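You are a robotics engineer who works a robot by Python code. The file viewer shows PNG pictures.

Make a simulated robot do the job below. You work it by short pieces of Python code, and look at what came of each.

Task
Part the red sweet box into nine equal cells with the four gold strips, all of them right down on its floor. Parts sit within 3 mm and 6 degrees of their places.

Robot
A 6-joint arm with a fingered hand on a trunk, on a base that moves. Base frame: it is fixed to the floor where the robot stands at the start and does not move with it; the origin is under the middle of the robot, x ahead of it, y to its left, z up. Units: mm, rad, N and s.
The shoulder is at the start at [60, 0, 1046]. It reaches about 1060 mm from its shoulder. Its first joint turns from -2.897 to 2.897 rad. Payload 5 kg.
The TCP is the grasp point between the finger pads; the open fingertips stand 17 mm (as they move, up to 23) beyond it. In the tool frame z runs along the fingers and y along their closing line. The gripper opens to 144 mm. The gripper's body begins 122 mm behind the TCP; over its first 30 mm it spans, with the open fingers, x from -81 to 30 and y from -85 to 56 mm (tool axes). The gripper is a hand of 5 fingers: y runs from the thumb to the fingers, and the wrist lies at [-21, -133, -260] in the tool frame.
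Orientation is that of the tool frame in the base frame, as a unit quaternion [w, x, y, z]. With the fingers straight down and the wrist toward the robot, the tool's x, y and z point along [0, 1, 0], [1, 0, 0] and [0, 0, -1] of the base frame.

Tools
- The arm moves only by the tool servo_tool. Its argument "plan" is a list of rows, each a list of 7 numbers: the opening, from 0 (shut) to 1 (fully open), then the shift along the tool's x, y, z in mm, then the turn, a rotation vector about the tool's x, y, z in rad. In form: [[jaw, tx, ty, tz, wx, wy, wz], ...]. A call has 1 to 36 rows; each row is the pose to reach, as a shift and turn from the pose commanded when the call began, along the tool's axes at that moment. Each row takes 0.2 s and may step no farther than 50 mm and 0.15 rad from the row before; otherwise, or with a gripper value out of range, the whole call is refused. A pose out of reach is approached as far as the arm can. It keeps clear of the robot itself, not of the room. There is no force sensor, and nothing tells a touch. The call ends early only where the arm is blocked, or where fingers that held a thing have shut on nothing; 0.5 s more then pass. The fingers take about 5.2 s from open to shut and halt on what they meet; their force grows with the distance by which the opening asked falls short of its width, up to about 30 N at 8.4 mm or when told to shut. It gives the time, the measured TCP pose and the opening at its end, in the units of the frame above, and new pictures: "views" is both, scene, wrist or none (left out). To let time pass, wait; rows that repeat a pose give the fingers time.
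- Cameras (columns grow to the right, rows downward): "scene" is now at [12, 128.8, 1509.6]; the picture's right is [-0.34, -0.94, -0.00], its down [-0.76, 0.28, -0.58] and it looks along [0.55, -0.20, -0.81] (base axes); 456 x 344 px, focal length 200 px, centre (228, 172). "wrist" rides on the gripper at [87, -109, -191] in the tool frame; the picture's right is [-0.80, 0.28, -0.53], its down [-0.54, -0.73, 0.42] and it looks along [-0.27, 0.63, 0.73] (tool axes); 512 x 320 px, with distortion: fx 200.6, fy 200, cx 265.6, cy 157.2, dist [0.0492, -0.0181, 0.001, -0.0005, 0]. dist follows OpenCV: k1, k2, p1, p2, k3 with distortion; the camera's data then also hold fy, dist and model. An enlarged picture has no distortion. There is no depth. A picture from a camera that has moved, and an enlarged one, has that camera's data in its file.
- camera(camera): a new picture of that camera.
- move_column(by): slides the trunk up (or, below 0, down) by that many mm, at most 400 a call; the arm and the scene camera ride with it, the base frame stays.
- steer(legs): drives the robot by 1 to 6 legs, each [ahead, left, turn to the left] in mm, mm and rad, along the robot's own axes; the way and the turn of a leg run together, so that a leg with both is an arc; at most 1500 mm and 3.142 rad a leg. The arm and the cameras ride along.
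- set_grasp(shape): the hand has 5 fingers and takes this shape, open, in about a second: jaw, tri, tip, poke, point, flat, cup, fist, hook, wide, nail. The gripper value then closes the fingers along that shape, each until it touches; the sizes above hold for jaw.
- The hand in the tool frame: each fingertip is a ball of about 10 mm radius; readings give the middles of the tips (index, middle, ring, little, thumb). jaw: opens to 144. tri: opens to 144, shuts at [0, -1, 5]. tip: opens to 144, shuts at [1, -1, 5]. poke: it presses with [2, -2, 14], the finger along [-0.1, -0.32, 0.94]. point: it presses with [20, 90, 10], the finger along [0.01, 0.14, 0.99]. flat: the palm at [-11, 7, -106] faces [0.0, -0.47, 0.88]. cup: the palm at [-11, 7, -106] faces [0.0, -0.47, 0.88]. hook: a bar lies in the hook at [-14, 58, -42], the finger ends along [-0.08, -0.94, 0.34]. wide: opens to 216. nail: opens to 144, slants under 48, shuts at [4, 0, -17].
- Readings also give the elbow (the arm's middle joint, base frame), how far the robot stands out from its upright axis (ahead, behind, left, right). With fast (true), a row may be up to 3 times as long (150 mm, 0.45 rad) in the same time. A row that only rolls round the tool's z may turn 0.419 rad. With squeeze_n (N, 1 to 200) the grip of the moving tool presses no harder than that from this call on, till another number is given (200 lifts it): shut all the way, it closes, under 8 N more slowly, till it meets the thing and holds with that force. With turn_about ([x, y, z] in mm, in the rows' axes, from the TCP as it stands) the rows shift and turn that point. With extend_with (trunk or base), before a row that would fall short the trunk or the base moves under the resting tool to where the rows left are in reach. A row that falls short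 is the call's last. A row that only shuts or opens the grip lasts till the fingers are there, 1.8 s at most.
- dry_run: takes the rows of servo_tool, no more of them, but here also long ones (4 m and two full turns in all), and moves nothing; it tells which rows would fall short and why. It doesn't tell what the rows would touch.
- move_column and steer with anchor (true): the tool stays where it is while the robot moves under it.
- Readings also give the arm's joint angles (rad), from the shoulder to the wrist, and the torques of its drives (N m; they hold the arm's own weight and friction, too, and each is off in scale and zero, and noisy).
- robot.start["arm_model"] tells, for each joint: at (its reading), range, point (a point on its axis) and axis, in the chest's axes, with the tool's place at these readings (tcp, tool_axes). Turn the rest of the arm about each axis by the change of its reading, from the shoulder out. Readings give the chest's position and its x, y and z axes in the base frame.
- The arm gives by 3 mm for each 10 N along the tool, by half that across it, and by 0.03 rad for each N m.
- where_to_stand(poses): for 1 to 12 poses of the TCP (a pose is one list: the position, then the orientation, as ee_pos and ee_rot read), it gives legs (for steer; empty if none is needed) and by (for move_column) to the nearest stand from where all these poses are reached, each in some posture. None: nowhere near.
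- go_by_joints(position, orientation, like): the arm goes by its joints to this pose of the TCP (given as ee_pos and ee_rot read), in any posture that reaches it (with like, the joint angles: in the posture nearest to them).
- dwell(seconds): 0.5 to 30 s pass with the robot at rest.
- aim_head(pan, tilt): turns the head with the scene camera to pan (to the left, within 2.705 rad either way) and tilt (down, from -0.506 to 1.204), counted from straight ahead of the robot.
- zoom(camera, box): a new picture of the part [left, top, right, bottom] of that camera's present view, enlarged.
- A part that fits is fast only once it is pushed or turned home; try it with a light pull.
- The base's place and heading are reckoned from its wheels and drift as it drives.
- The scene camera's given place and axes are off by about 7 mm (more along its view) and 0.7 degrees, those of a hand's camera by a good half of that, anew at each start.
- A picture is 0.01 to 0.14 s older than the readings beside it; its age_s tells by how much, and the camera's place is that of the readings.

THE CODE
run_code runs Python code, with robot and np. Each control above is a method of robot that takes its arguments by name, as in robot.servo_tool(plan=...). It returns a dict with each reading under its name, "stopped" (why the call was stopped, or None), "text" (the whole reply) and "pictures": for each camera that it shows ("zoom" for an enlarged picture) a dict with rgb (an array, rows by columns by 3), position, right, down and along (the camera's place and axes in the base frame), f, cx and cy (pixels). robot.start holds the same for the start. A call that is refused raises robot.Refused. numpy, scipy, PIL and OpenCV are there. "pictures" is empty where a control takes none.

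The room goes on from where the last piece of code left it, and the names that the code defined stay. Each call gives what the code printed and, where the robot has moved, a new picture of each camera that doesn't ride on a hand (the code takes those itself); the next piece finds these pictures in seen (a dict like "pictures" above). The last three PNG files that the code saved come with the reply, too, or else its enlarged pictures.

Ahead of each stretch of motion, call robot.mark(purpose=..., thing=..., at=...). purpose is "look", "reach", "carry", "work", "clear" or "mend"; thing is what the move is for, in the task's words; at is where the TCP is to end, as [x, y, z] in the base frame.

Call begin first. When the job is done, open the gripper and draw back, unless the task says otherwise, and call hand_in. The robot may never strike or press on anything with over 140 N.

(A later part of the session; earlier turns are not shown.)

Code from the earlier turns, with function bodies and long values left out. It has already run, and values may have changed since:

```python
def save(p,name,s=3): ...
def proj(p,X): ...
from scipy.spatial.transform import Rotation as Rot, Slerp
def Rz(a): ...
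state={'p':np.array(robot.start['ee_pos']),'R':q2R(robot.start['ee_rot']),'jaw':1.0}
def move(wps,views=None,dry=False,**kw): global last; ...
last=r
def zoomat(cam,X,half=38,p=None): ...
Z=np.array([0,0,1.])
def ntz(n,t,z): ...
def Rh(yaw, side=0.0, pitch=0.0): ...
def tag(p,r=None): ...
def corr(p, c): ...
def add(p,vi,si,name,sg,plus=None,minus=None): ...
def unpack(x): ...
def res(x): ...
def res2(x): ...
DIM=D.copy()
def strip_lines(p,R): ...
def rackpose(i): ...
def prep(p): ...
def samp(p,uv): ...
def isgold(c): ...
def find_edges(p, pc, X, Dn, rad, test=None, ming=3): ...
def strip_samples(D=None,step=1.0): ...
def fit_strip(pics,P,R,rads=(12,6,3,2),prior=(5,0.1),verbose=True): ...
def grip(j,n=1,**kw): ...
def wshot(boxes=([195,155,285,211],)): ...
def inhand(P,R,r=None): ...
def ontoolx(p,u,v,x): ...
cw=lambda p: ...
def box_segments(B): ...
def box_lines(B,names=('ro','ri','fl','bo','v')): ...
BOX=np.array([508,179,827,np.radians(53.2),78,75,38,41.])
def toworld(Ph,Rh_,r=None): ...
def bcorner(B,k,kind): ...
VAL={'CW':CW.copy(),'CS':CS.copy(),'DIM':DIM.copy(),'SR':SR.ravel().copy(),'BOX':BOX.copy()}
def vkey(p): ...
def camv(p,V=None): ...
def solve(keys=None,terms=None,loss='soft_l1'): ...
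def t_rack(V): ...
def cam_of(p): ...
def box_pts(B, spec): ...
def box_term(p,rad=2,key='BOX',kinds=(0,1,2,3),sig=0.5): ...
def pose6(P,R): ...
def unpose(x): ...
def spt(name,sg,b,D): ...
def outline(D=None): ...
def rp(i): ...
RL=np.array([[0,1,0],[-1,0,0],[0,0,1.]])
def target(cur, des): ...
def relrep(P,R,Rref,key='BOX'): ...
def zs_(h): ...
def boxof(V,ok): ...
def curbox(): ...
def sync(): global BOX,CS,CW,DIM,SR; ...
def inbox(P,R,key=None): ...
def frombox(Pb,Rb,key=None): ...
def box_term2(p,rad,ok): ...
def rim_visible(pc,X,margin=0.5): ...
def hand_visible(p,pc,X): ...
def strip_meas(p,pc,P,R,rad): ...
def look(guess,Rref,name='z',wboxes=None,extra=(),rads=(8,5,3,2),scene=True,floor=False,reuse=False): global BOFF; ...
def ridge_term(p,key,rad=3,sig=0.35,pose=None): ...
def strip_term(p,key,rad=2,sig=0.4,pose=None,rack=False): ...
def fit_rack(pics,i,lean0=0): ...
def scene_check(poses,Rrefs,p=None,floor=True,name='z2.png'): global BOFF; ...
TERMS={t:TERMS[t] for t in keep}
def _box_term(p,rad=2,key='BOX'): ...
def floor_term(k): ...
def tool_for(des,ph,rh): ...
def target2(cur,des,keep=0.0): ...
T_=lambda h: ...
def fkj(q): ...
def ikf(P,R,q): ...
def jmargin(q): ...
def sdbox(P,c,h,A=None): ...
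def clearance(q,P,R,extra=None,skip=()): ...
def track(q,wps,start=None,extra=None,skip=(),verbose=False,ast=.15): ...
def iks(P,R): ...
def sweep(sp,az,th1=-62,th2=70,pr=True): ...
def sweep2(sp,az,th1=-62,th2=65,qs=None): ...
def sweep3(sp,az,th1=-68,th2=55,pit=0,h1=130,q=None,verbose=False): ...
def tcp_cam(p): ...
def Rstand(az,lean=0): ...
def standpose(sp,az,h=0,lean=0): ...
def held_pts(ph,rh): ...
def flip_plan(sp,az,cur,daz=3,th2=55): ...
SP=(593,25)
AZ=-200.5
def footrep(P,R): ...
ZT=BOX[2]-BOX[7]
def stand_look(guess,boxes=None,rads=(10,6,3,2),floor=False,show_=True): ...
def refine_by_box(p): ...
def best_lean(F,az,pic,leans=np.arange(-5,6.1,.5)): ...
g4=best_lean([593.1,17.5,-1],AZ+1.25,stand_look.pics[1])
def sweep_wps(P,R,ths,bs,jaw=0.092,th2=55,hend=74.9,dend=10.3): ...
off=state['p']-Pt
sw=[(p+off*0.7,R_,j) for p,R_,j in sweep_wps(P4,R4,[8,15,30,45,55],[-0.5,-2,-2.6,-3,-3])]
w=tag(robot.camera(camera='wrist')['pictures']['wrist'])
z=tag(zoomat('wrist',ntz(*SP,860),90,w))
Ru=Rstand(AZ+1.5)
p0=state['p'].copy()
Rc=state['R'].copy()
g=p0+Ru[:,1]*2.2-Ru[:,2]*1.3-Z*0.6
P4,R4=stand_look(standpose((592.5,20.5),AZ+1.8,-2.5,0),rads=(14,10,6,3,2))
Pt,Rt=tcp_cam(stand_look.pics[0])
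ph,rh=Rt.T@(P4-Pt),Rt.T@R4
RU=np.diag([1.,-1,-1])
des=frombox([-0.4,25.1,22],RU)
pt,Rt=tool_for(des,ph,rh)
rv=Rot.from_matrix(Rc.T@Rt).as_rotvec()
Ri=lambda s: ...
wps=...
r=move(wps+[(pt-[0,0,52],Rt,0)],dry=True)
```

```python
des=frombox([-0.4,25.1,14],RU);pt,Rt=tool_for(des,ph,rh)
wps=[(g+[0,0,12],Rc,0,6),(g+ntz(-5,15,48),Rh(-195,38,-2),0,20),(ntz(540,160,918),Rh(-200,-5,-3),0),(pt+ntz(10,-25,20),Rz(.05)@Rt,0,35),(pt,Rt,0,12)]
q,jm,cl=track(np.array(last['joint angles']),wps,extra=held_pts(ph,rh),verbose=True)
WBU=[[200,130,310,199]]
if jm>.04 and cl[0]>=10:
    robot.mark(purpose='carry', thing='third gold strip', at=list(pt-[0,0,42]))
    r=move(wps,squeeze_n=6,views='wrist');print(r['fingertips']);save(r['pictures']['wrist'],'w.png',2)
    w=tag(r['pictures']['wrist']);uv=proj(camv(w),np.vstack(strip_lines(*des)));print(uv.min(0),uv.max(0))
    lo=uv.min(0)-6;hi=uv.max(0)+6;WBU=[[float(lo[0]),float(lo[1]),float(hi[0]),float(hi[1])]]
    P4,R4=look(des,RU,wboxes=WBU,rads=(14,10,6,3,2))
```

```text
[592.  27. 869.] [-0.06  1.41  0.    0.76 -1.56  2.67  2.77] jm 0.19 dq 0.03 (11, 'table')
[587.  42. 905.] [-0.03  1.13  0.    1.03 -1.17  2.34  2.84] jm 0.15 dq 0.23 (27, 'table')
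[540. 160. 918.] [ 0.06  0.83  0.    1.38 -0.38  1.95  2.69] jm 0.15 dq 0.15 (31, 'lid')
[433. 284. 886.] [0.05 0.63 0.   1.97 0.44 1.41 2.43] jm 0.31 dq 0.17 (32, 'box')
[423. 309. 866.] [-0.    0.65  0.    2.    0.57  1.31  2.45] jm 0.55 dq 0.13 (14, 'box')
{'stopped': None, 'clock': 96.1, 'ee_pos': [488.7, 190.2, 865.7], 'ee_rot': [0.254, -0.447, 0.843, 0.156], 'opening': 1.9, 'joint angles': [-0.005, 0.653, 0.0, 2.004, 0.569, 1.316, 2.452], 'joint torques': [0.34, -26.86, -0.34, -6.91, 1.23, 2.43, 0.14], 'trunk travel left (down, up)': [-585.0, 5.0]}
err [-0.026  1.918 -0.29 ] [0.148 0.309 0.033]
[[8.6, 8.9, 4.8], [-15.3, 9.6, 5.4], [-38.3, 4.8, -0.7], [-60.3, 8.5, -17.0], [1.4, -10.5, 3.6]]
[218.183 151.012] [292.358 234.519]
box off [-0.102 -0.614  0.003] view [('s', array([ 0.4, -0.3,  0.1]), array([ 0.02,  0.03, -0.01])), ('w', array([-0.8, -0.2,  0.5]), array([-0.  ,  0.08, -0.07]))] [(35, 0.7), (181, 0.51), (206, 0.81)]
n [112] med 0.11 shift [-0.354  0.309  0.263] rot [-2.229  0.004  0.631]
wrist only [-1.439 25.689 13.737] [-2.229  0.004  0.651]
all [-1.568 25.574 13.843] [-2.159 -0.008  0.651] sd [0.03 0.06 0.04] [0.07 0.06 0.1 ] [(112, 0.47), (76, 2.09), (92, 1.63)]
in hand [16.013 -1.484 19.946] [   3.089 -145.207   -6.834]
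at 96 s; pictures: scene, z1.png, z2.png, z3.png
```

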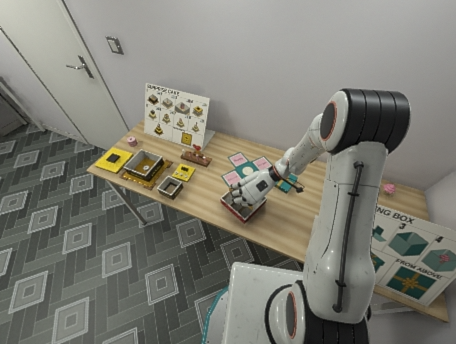

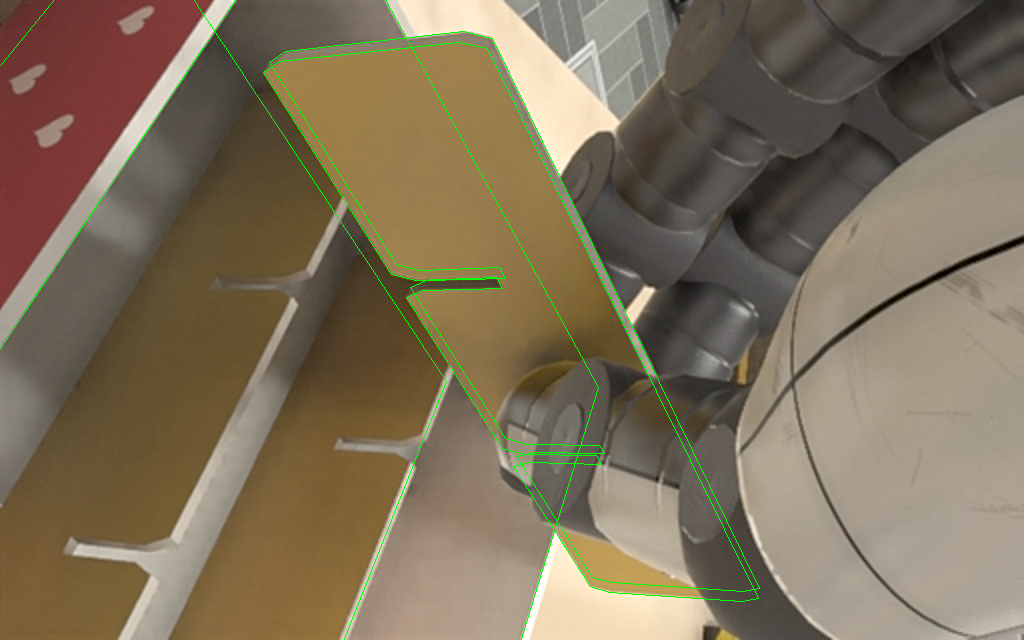

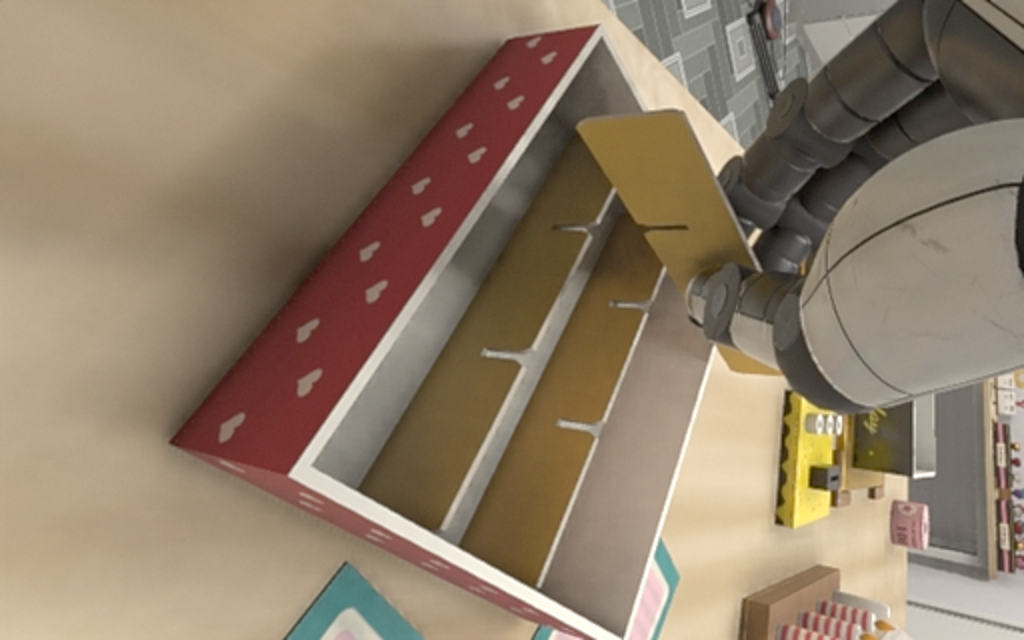

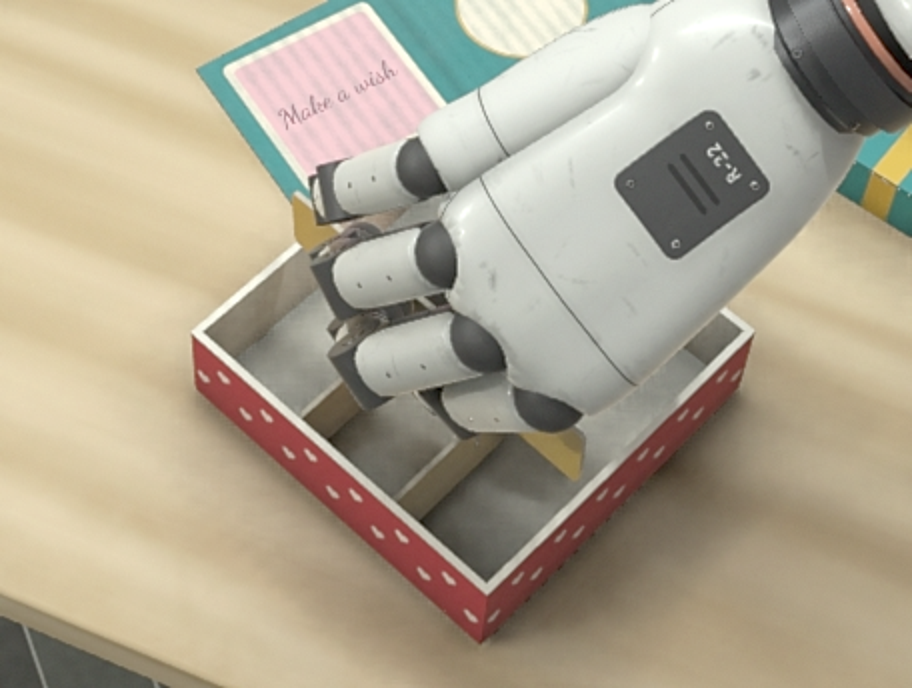

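```python
LOW=[np.array([23.98,0.1,0.1]),np.array([-25.53,0.4,0.5])]
def lowpose(l): return frombox([l[0],l[1],zs_(0)],Rz(np.radians(l[2]))@RL)
def fit_lower(pics,rads=(3,1.5)):
    out=[]
    for l in LOW:
        VAL['tmp']=pose6(*lowpose(l))
        def fl(V):
            P,R=unpose(V['tmp']);return np.array([((P+R@[a,0,-DIM[1]])[2]-(BOX[2]-BOX[6]))/.1 for a in (-70,70)]*4)
        TERMS['tf']=fl
        for rad in rads:
            ts=['tf']
            for k,p in enumerate(pics): TERMS['tmp%d'%k]=strip_term(p,'tmp',rad);ts.append('tmp%d'%k)
            solve(['tmp'],ts,loss='cauchy')
        P,R=unpose(VAL['tmp'].copy());print('lower',*relrep(P,R,RL),[len(TERMS[t](VAL)) for t in ts[1:]]);out.append((P,R))
        for t in ts: del TERMS[t]
    del VAL['tmp'];return out
fit_lower(look.pics)
des=frombox([-0.4,25.1,3],RU);pt,Rt=target((P4,R4),des)
r=move([(pt+[0,0,5],Rt,0,3),(pt,Rt,0,2.5)])
P4,R4=look(des,RU,wboxes=WBU,extra=[lowpose(l) for l in LOW]);fit_lower(look.pics);
```

```text
lower [23.882 -0.401 -6.003] [0.457 0.012 0.137] [99, 176, 27]
lower [-25.589   0.098  -6.046] [ 0.215 -0.035  0.467] [131, 170, 58]
{'stopped': None, 'clock': 97.4, 'ee_pos': [490.1, 189.9, 853.0], 'ee_rot': [0.245, -0.449, 0.842, 0.171], 'opening': 1.9, 'joint angles': [0.002, 0.712, 0.0, 1.955, 0.545, 1.356, 2.436], 'joint torques': [-0.31, -27.44, -0.3, -6.95, 1.22, 2.38, 0.19], 'trunk travel left (down, up)': [-585.0, 5.0]}
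err [-0.485  1.534 -2.11 ] [-0.196  0.152  0.23 ]
box off [-1.412  0.097  0.002] view [('w', array([-0.5,  0.3, -0. ]), array([ 0.01,  0.14, -0.11])), ('s', array([-0.1,  0.3, -0.2]), array([-0.01,  0.02,  0.02]))] [(38, 0.58), (170, 0.64), (214, 0.78)]
n [87] med 0.11 shift [ 0.299 -1.059  1.253] rot [-0.304 -0.043 -0.162]
wrist only [ 0.094 24.683  1.747] [-0.304 -0.043 -0.199]
all [-0.178 24.436  1.91 ] [-0.166 -0.128 -0.214] sd [0.04 0.06 0.04] [0.08 0.06 0.09] [(91, 0.8), (72, 1.83), (98, 0.69)]
in hand [15.004 -0.629 19.776] [   3.174 -145.271   -6.634]
lower [23.812 -0.42  -5.988] [0.617 0.006 0.075] [83, 163, 26]
lower [-25.658   0.058  -6.001] [ 0.326 -0.027  0.382] [131, 165, 51]
at 97 s; pictures: scene, z1.png, z2.png, z3.png
```

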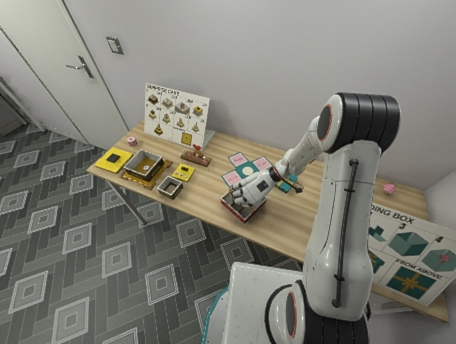

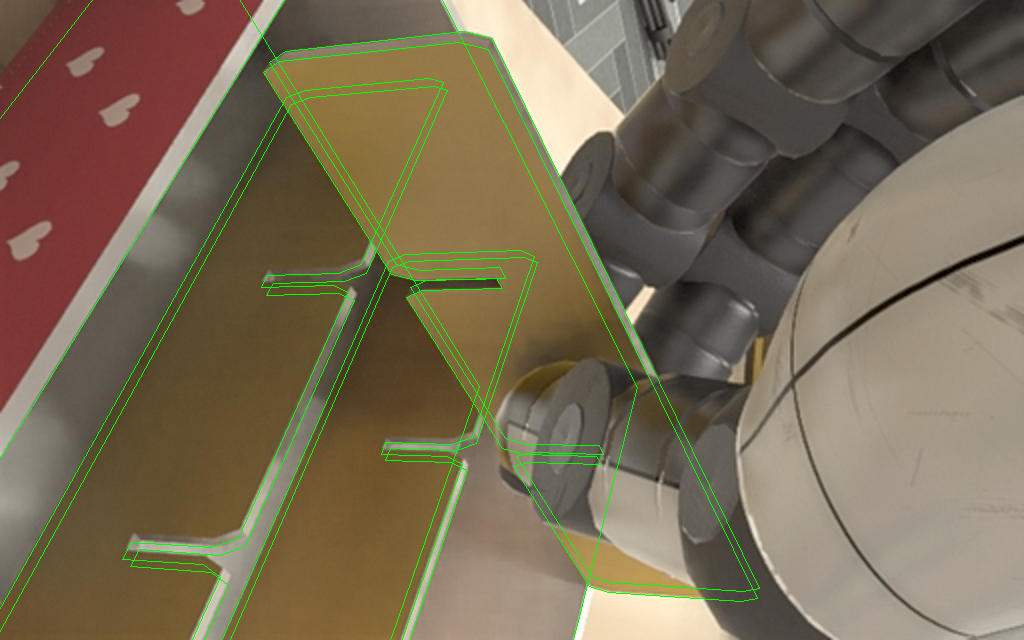

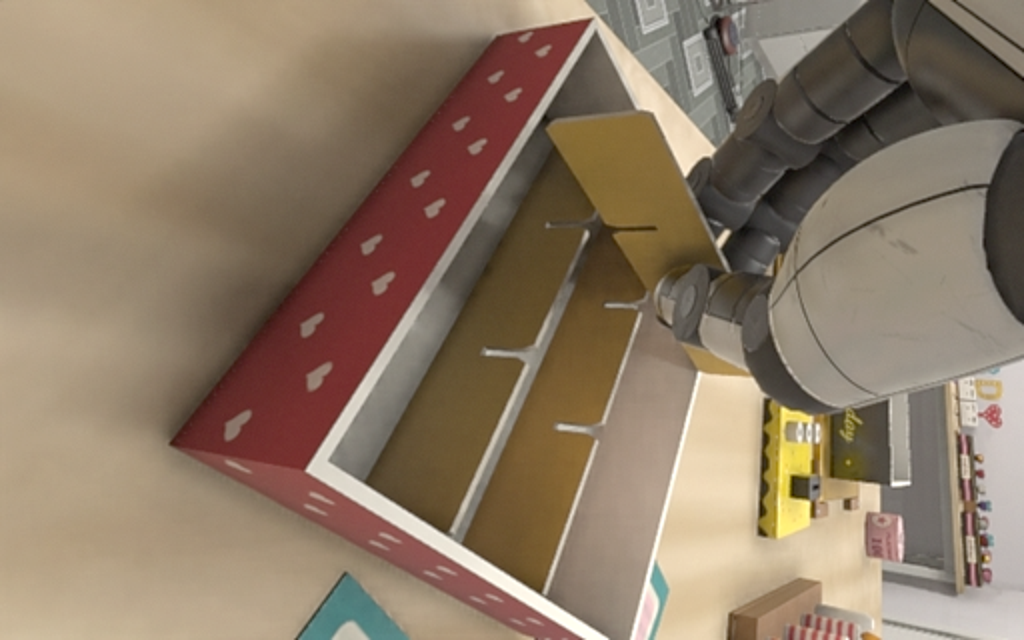

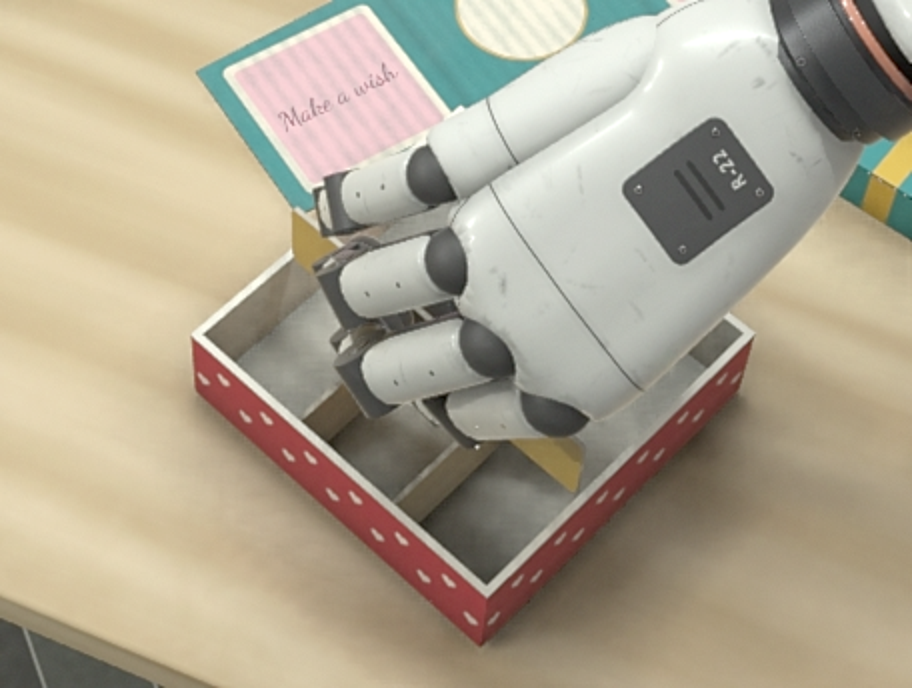

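```python
bx=Rz(BOX[3])[:,0];by=Rz(BOX[3])[:,1]
p0=state['p'].copy();Rc=state['R'].copy()
r=move([(p0-bx*0.3+by*0.3-Z*6.3,Rc,0,1.6)])
des=frombox([-0.4,24.8,-4.4],RU)
P4,R4=look(des,RU,wboxes=WBU);fit_lower(look.pics);
```

```text
{'stopped': None, 'clock': 98.6, 'ee_pos': [488.7, 190.1, 847.3], 'ee_rot': [0.245, -0.449, 0.842, 0.171], 'opening': 1.6, 'joint angles': [0.002, 0.726, 0.0, 1.953, 0.552, 1.347, 2.431], 'joint torques': [-0.21, -27.67, -0.38, -6.45, 1.34, 2.35, 0.16], 'trunk travel left (down, up)': [-585.0, 5.0]}
err [-1.466  1.796 -1.51 ] [-0.196  0.152  0.23 ]
box off [-1.157 -0.214  0.002] view [('s', array([-0. ,  0.1, -0.2]), array([-0.  ,  0.04,  0.02])), ('w', array([-0.9,  0.1,  0.5]), array([ 0.11,  0.24, -0.  ]))] [(59, 1.92), (177, 0.76), (229, 0.76)]
n [88] med 0.07 shift [-0.003 -0.437 -0.392] rot [ 0.671 -1.218 -1.27 ]
wrist only [-0.303 25.628 -4.008] [ 0.671 -1.218 -1.265]
all [-0.629 25.275 -3.664] [ 0.964 -1.194 -1.222] sd [0.04 0.06 0.04] [0.07 0.06 0.09] [(89, 0.63), (66, 1.34), (96, 1.0)]
in hand [14.845 -1.42  19.666] [   2.382 -144.28    -4.748]
lower [23.888 -0.229 -5.967] [0.667 0.024 0.044] [81, 148, 23]
lower [-25.6     0.167  -5.995] [0.349 0.009 0.416] [134, 152, 41]
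at 99 s; pictures: scene, z1.png, z2.png, z3.png
```

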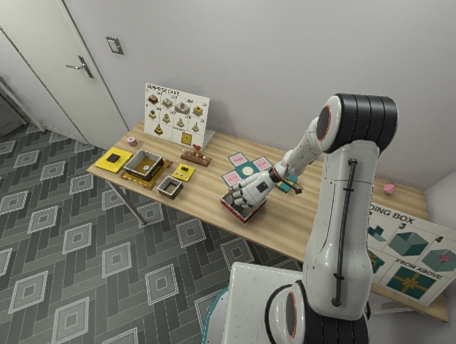

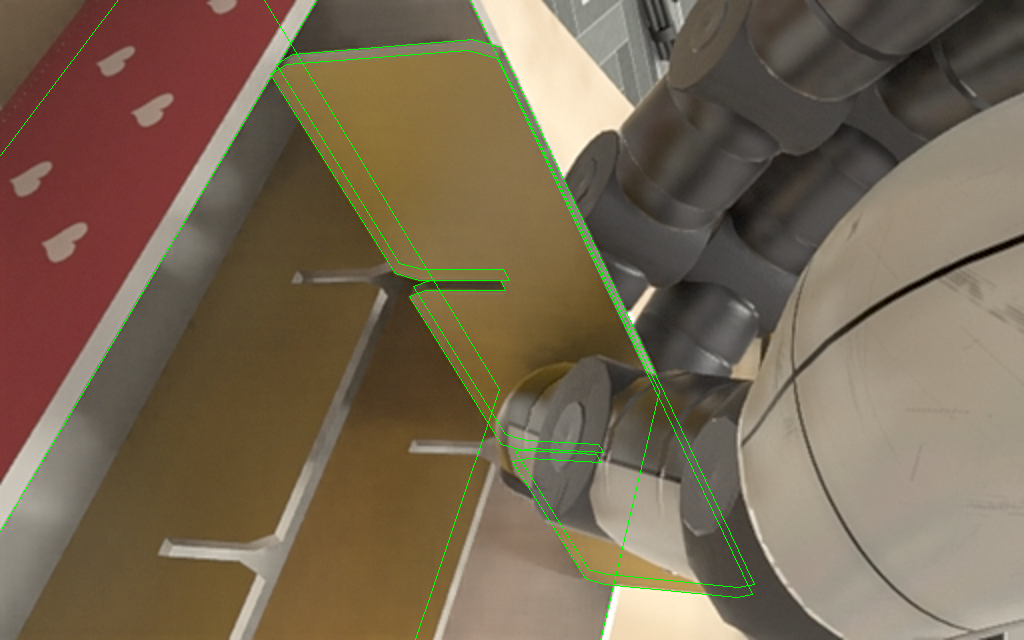

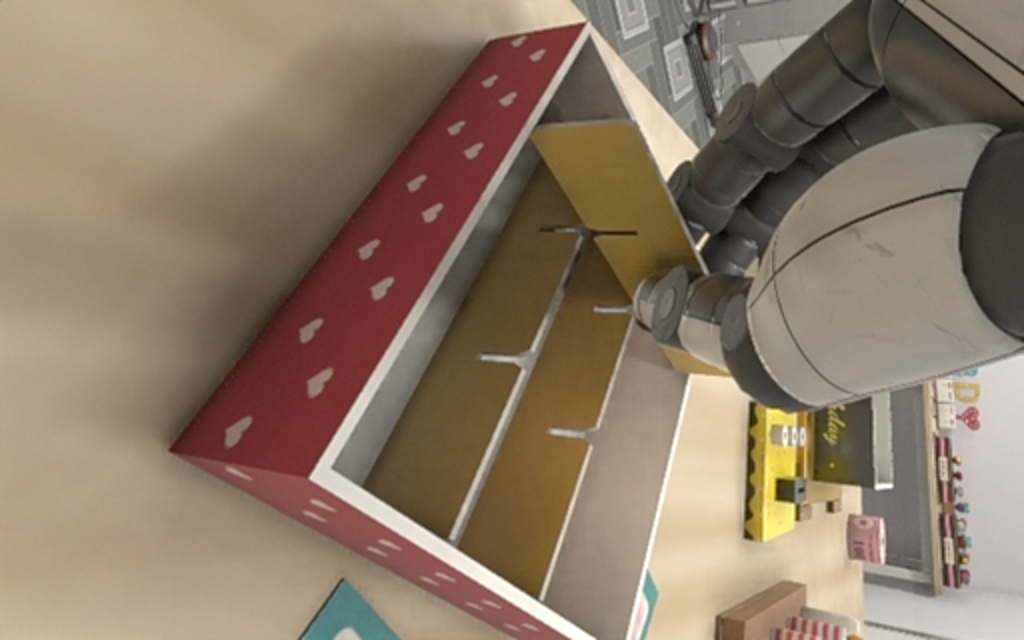

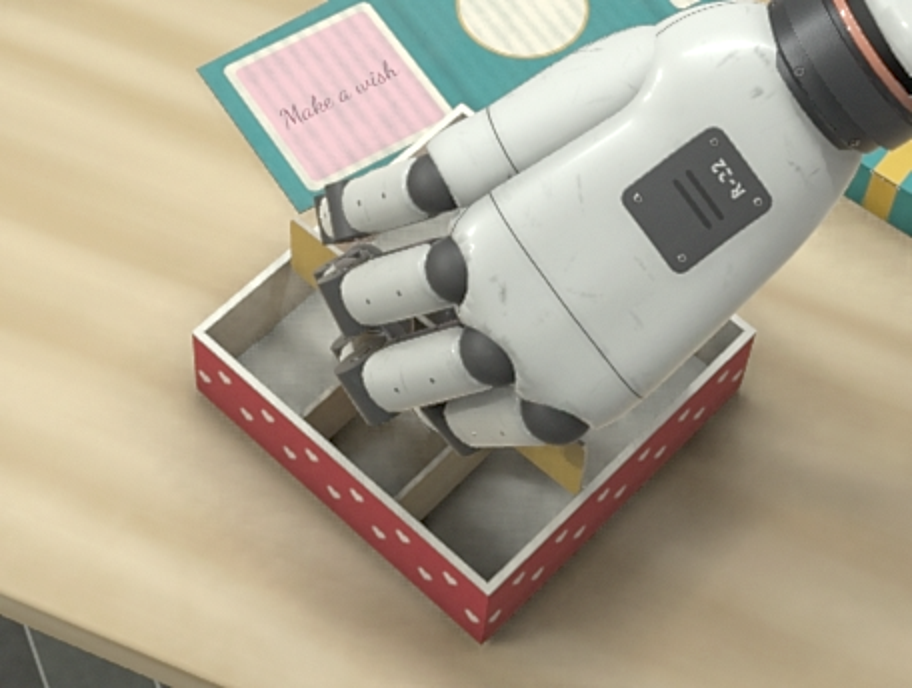

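```python
des=frombox([0.05,24.9,-4.2],RU@Rot.from_rotvec(np.radians([.3,-.35,-.45])).as_matrix())
pt,Rt=target((P4,R4),des)
r=move([(pt,Rt,0,0.4)])
P4,R4=look(des,RU,wboxes=WBU);fit_lower(look.pics);
```

```text
{'stopped': None, 'clock': 99.2, 'ee_pos': [489.2, 189.3, 845.9], 'ee_rot': [0.255, -0.443, 0.842, 0.171], 'opening': 1.6, 'joint angles': [0.009, 0.723, 0.0, 1.969, 0.581, 1.333, 2.407], 'joint torques': [0.44, -27.61, -0.36, -6.6, 1.29, 2.42, 0.14], 'trunk travel left (down, up)': [-585.0, 5.0]}
err [-1.183  0.831 -2.405] [0.204 0.338 0.229]
box off [-0.837  0.154  0.002] view [('s', array([-0.1,  0.2, -0.1]), array([0.02, 0.01, 0.01])), ('w', array([-0.5, -0. ,  0.1]), array([ 0.02,  0.27, -0.12]))] [(50, 0.55), (179, 1.04), (224, 0.6)]
n [84] med 0.07 shift [ 0.529 -0.207  0.68 ] rot [0.168 0.037 0.053]
wrist only [ 0.094 25.151 -4.882] [ 0.468 -0.314 -0.379]
all [-0.137 24.85  -4.614] [ 0.678 -0.275 -0.304] sd [0.04 0.06 0.04] [0.08 0.06 0.1 ] [(81, 0.68), (62, 1.6), (96, 1.03)]
in hand [13.869 -0.919 19.829] [   2.551 -144.141   -4.808]
lower [23.937 -0.346 -6.029] [-0.111 -0.006  0.151] [77, 160, 30]
lower [-25.626   0.133  -5.996] [0.379 0.    0.401] [127, 139, 39]
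at 99 s; pictures: scene, z1.png, z2.png, z3.png
```

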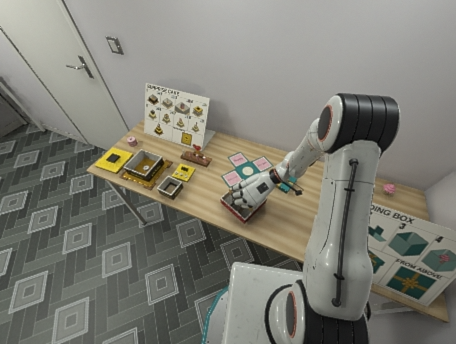

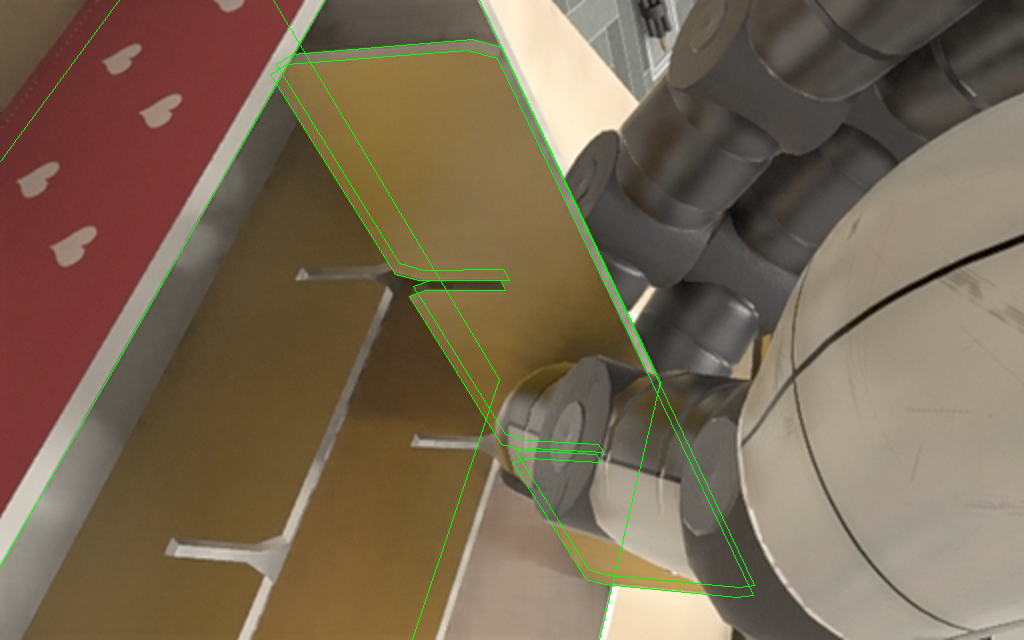

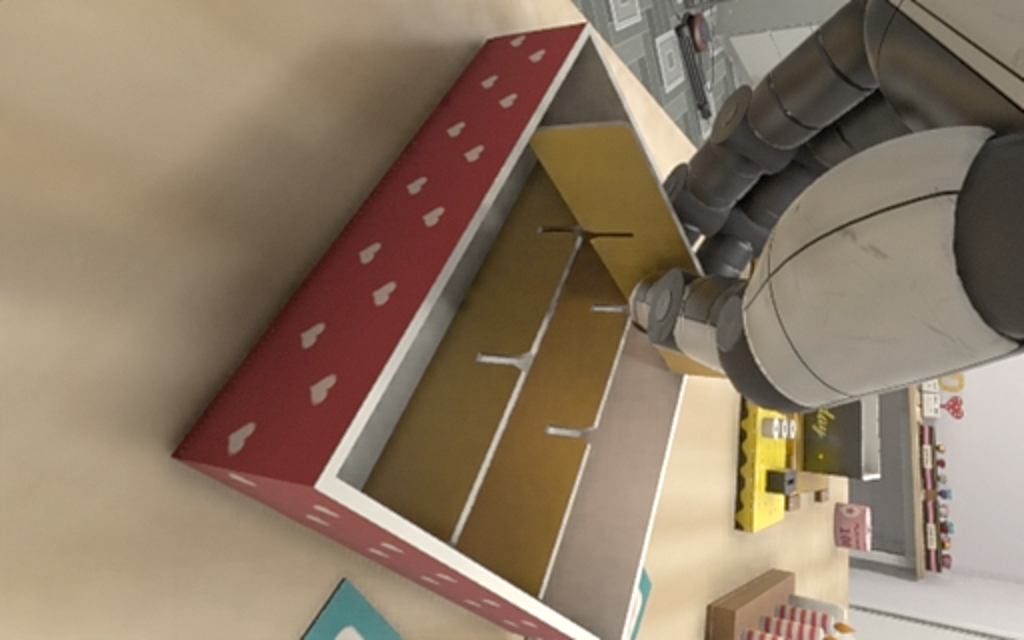

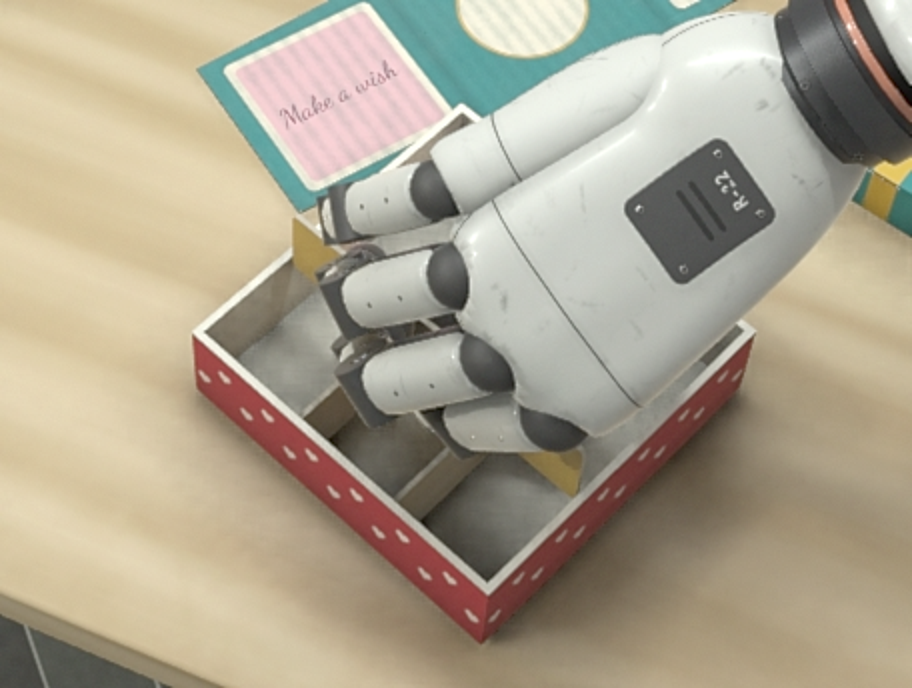

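```python
p0=state['p'].copy();Rc=state['R'].copy()
r=move([(p0-bx*0.1-Z*12,Rc,0,1.5)]);print(r['fingertips'])
P4,R4=look((P4-Z*12,R4),RU,wboxes=WBU);fit_lower(look.pics);
```

```text
{'stopped': None, 'clock': 101.4, 'ee_pos': [488.8, 190.0, 834.5], 'ee_rot': [0.254, -0.444, 0.842, 0.17], 'opening': 1.6, 'joint angles': [0.007, 0.75, 0.0, 1.96, 0.593, 1.319, 2.395], 'joint torques': [-0.13, -27.59, -0.18, -6.25, 1.23, 2.36, 0.14], 'trunk travel left (down, up)': [-585.0, 5.0]}
err [-1.524  1.611 -1.805] [0.028 0.364 0.315]
[[7.8, 9.0, 4.8], [-15.3, 9.6, 5.4], [-38.3, 4.8, -0.7], [-60.3, 8.5, -17.0], [0.4, -10.2, 3.6]]
box off [-1.066  0.183  0.002] view [('w', array([-0.7,  0.2,  0.2]), array([ 0.05,  0.21, -0.03])), ('s', array([-0.2,  0.1, -0.5]), array([0.01, 0.02, 0.01]))] [(53, 0.94), (162, 0.79), (230, 0.6)]
n [60] med 0.08 shift [ 0.769 -1.518  0.907] rot [-0.642 -0.072 -0.11 ]
wrist only [  0.729  26.183 -17.506] [ 0.037 -0.345 -0.425]
all [ -0.344  25.142 -16.542] [ 0.711 -0.303 -0.394] sd [0.06 0.07 0.04] [0.1  0.07 0.13] [(61, 0.71), (63, 0.59), (79, 1.36)]
in hand [14.644 -1.128 19.91 ] [   2.599 -144.277   -4.669]
lower [24.486  0.461 -6.284] [7.361 0.043 0.366] [46, 132, 24]
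lower [-25.644   0.051  -6.001] [ 0.535 -0.021  0.326] [112, 152, 27]
at 101 s; pictures: scene, z1.png, z2.png, z3.png
```

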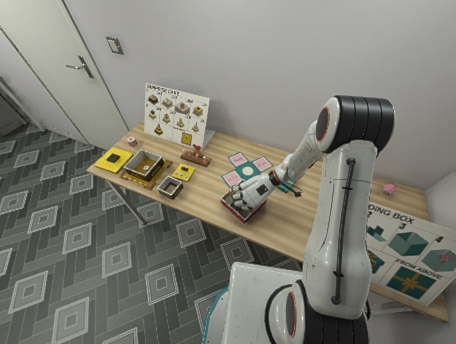

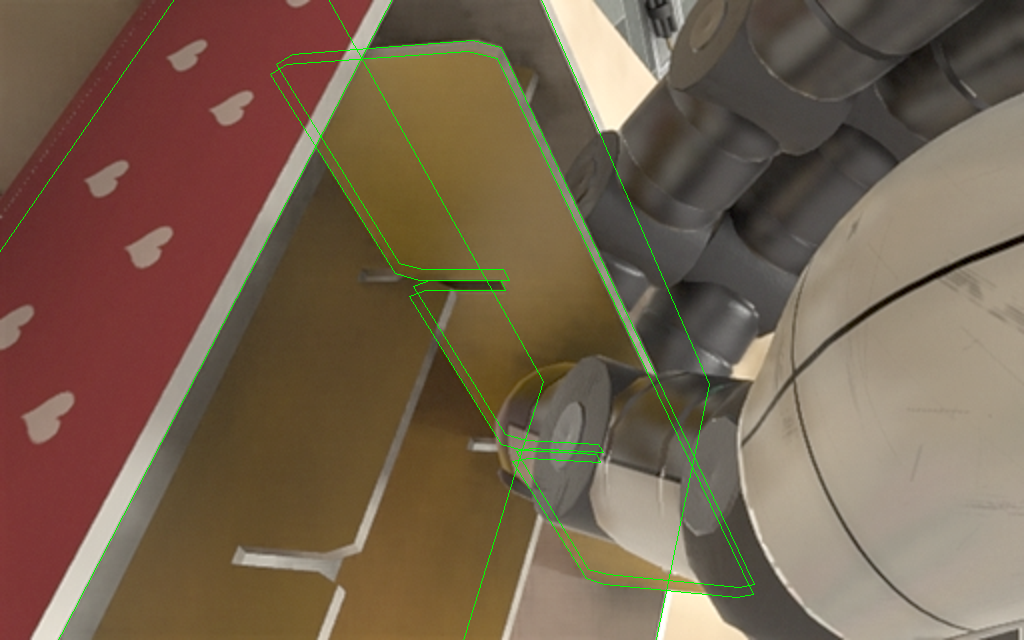

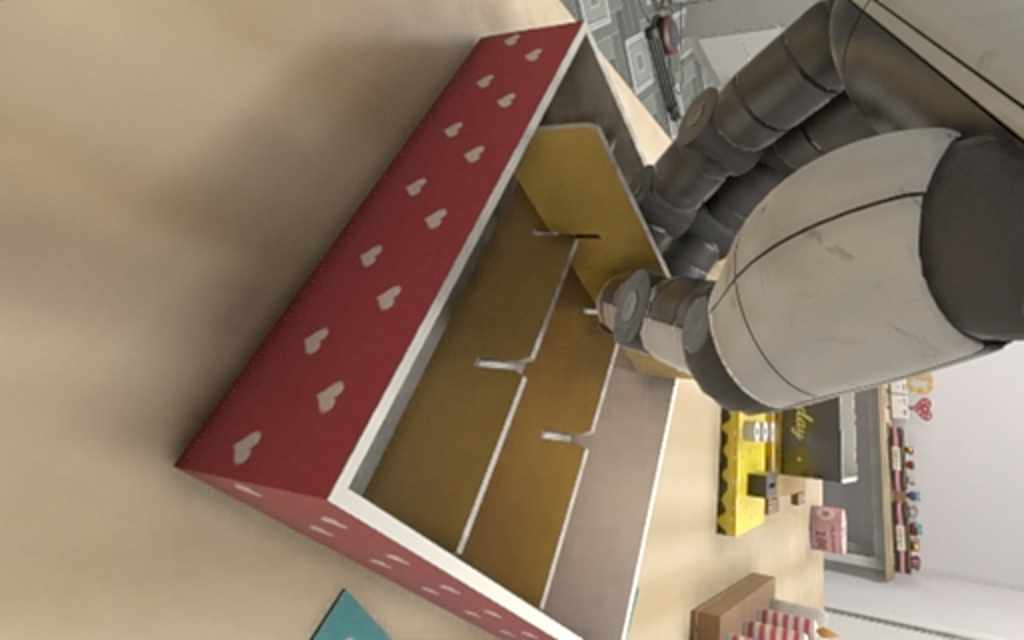

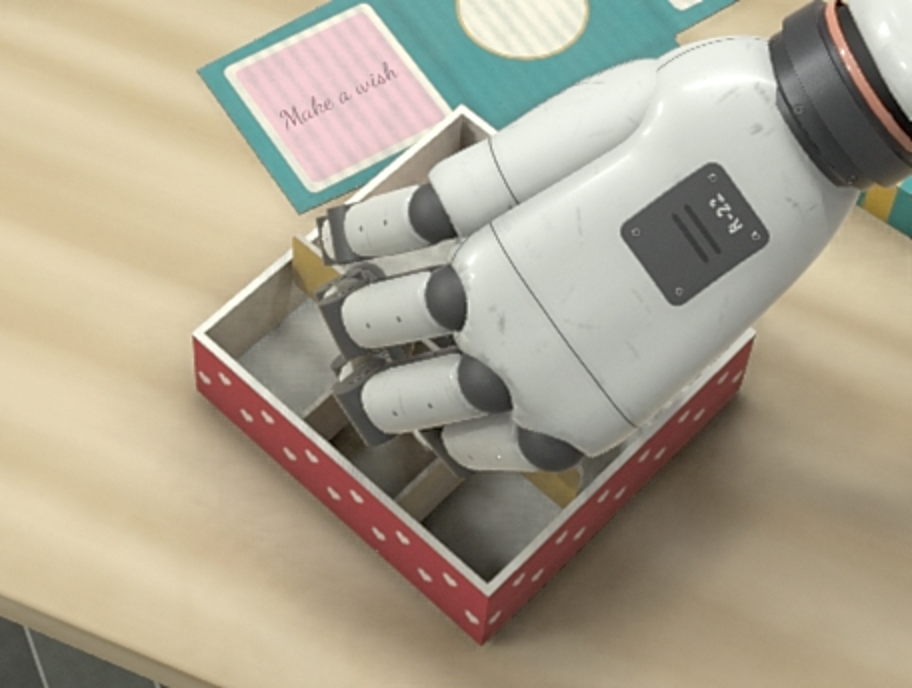

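```python
p0=state['p'].copy()
r=move([(p0-Z*12,Rc,0,1.5)]);print(r['fingertips'])
P4,R4=look((P4-Z*12,R4),RU,wboxes=WBU,rads=(4,2));fit_lower(look.pics);
```

```text
{'stopped': None, 'clock': 103.2, 'ee_pos': [488.4, 189.7, 824.8], 'ee_rot': [0.254, -0.443, 0.843, 0.171], 'opening': 1.6, 'joint angles': [0.009, 0.778, 0.0, 1.95, 0.604, 1.307, 2.382], 'joint torques': [0.4, -27.56, -0.28, -6.4, 1.05, 2.48, 0.17], 'trunk travel left (down, up)': [-585.0, 5.0]}
err [-1.924  1.311  0.495] [0.134 0.464 0.197]
[[7.8, 9.0, 4.8], [-15.3, 9.6, 5.4], [-38.3, 4.8, -0.7], [-60.3, 8.5, -17.0], [0.4, -10.2, 3.6]]
box off [-1.634 -0.916  0.002] view [('w', array([-0.8,  0.5,  0.6]), array([ 0.05,  0.21, -0.07])), ('s', array([ 0.2,  0.5, -0.8]), array([0.01, 0.05, 0.02]))] [(46, 1.23), (153, 1.03), (232, 0.54)]
n [47] med 0.04 shift [ 0.253 -0.061  0.415] rot [-3.359 -0.312 -0.478]
wrist only [  1.122  25.409 -28.958] [-2.649 -0.6   -0.894]
all [ -0.473  26.206 -29.233] [-1.948 -1.443 -2.204] sd [0.19 0.12 0.09] [0.29 0.19 0.28] [(45, 0.74), (46, 0.69), (35, 2.04)]
in hand [17.086 -0.61  21.89 ] [  -0.876 -142.9     -7.361]
lower [23.645 -0.257 -5.972] [ 1.047  0.003 -0.152] [9, 63, 23]
lower [-25.714  -0.058  -5.979] [ 0.476 -0.017  0.264] [71, 87, 19]
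at 103 s; pictures: scene, z1.png, z2.png, z3.png
```

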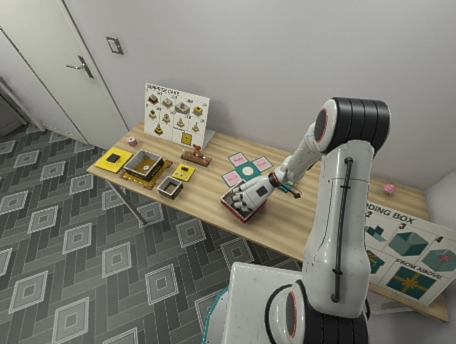

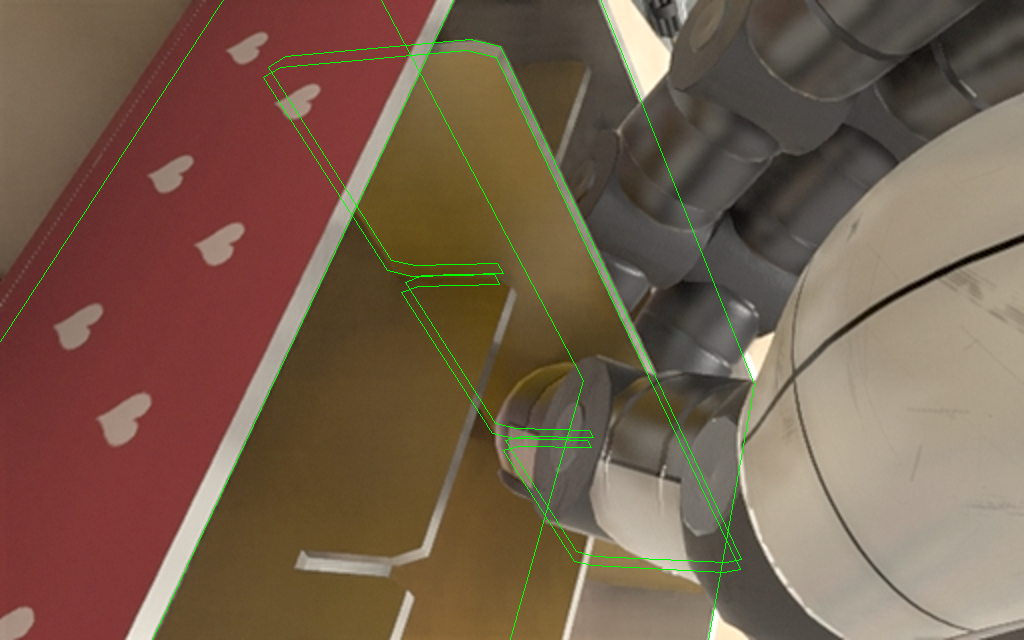

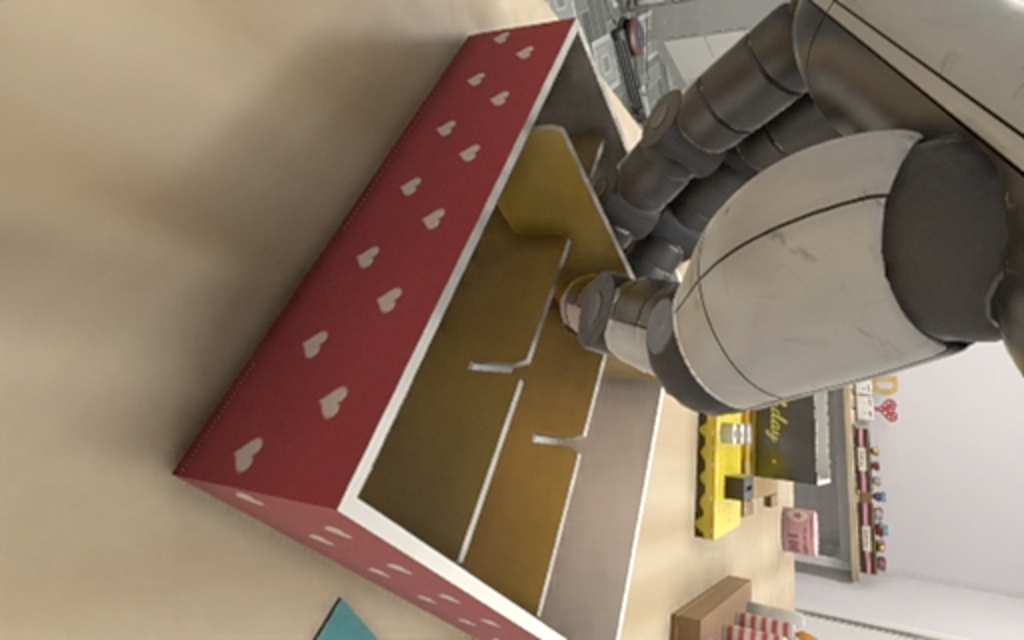

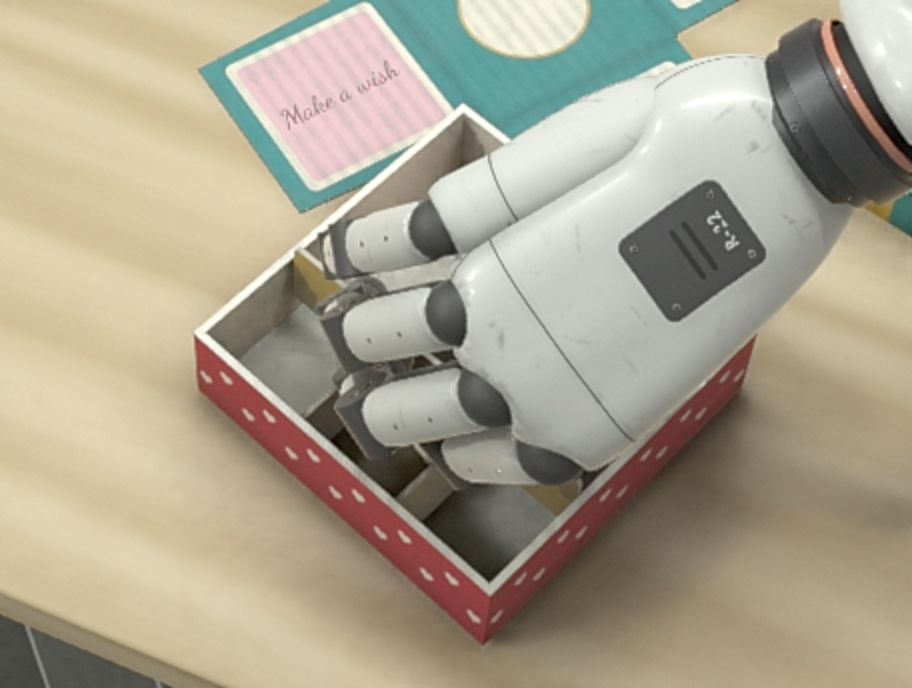

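```python
robot.mark(purpose='clear', thing='third gold strip', at=list(state['p']+[0,0,60]))
r=grip(0.092);print(r['fingertips'])
U1=frombox([-0.3,25,-BOX[6]],RU)
look(None,RU,wboxes=WBU,extra=[U1])
```

```text
{'stopped': None, 'clock': 104.6, 'ee_pos': [488.1, 190.8, 822.8], 'ee_rot': [0.254, -0.443, 0.843, 0.171], 'opening': 14.7, 'joint angles': [0.007, 0.78, 0.0, 1.95, 0.606, 1.306, 2.382], 'joint torques': [0.25, -27.74, -0.18, -5.96, 1.17, 2.46, 0.2], 'trunk travel left (down, up)': [-585.0, 5.0]}
err [-2.224  2.411 -1.505] [0.134 0.464 0.197]
[[7.9, 16.0, 4.4], [-15.0, 16.8, 4.7], [-39.0, 16.6, -0.2], [-61.0, 19.8, -16.2], [-0.1, -17.2, 3.6]]
box off [-1.714 -0.746  0.003] view [('w', array([-0.7,  0.2,  0.3]), array([ 0.  ,  0.16, -0.02])), ('s', array([ 0.2,  0.4, -0.7]), array([-0.01,  0.03, -0.01]))] [(46, 1.69), (155, 1.01), (232, 0.43)]
at 105 s; pictures: scene, z1.png, z2.png, z3.png
```

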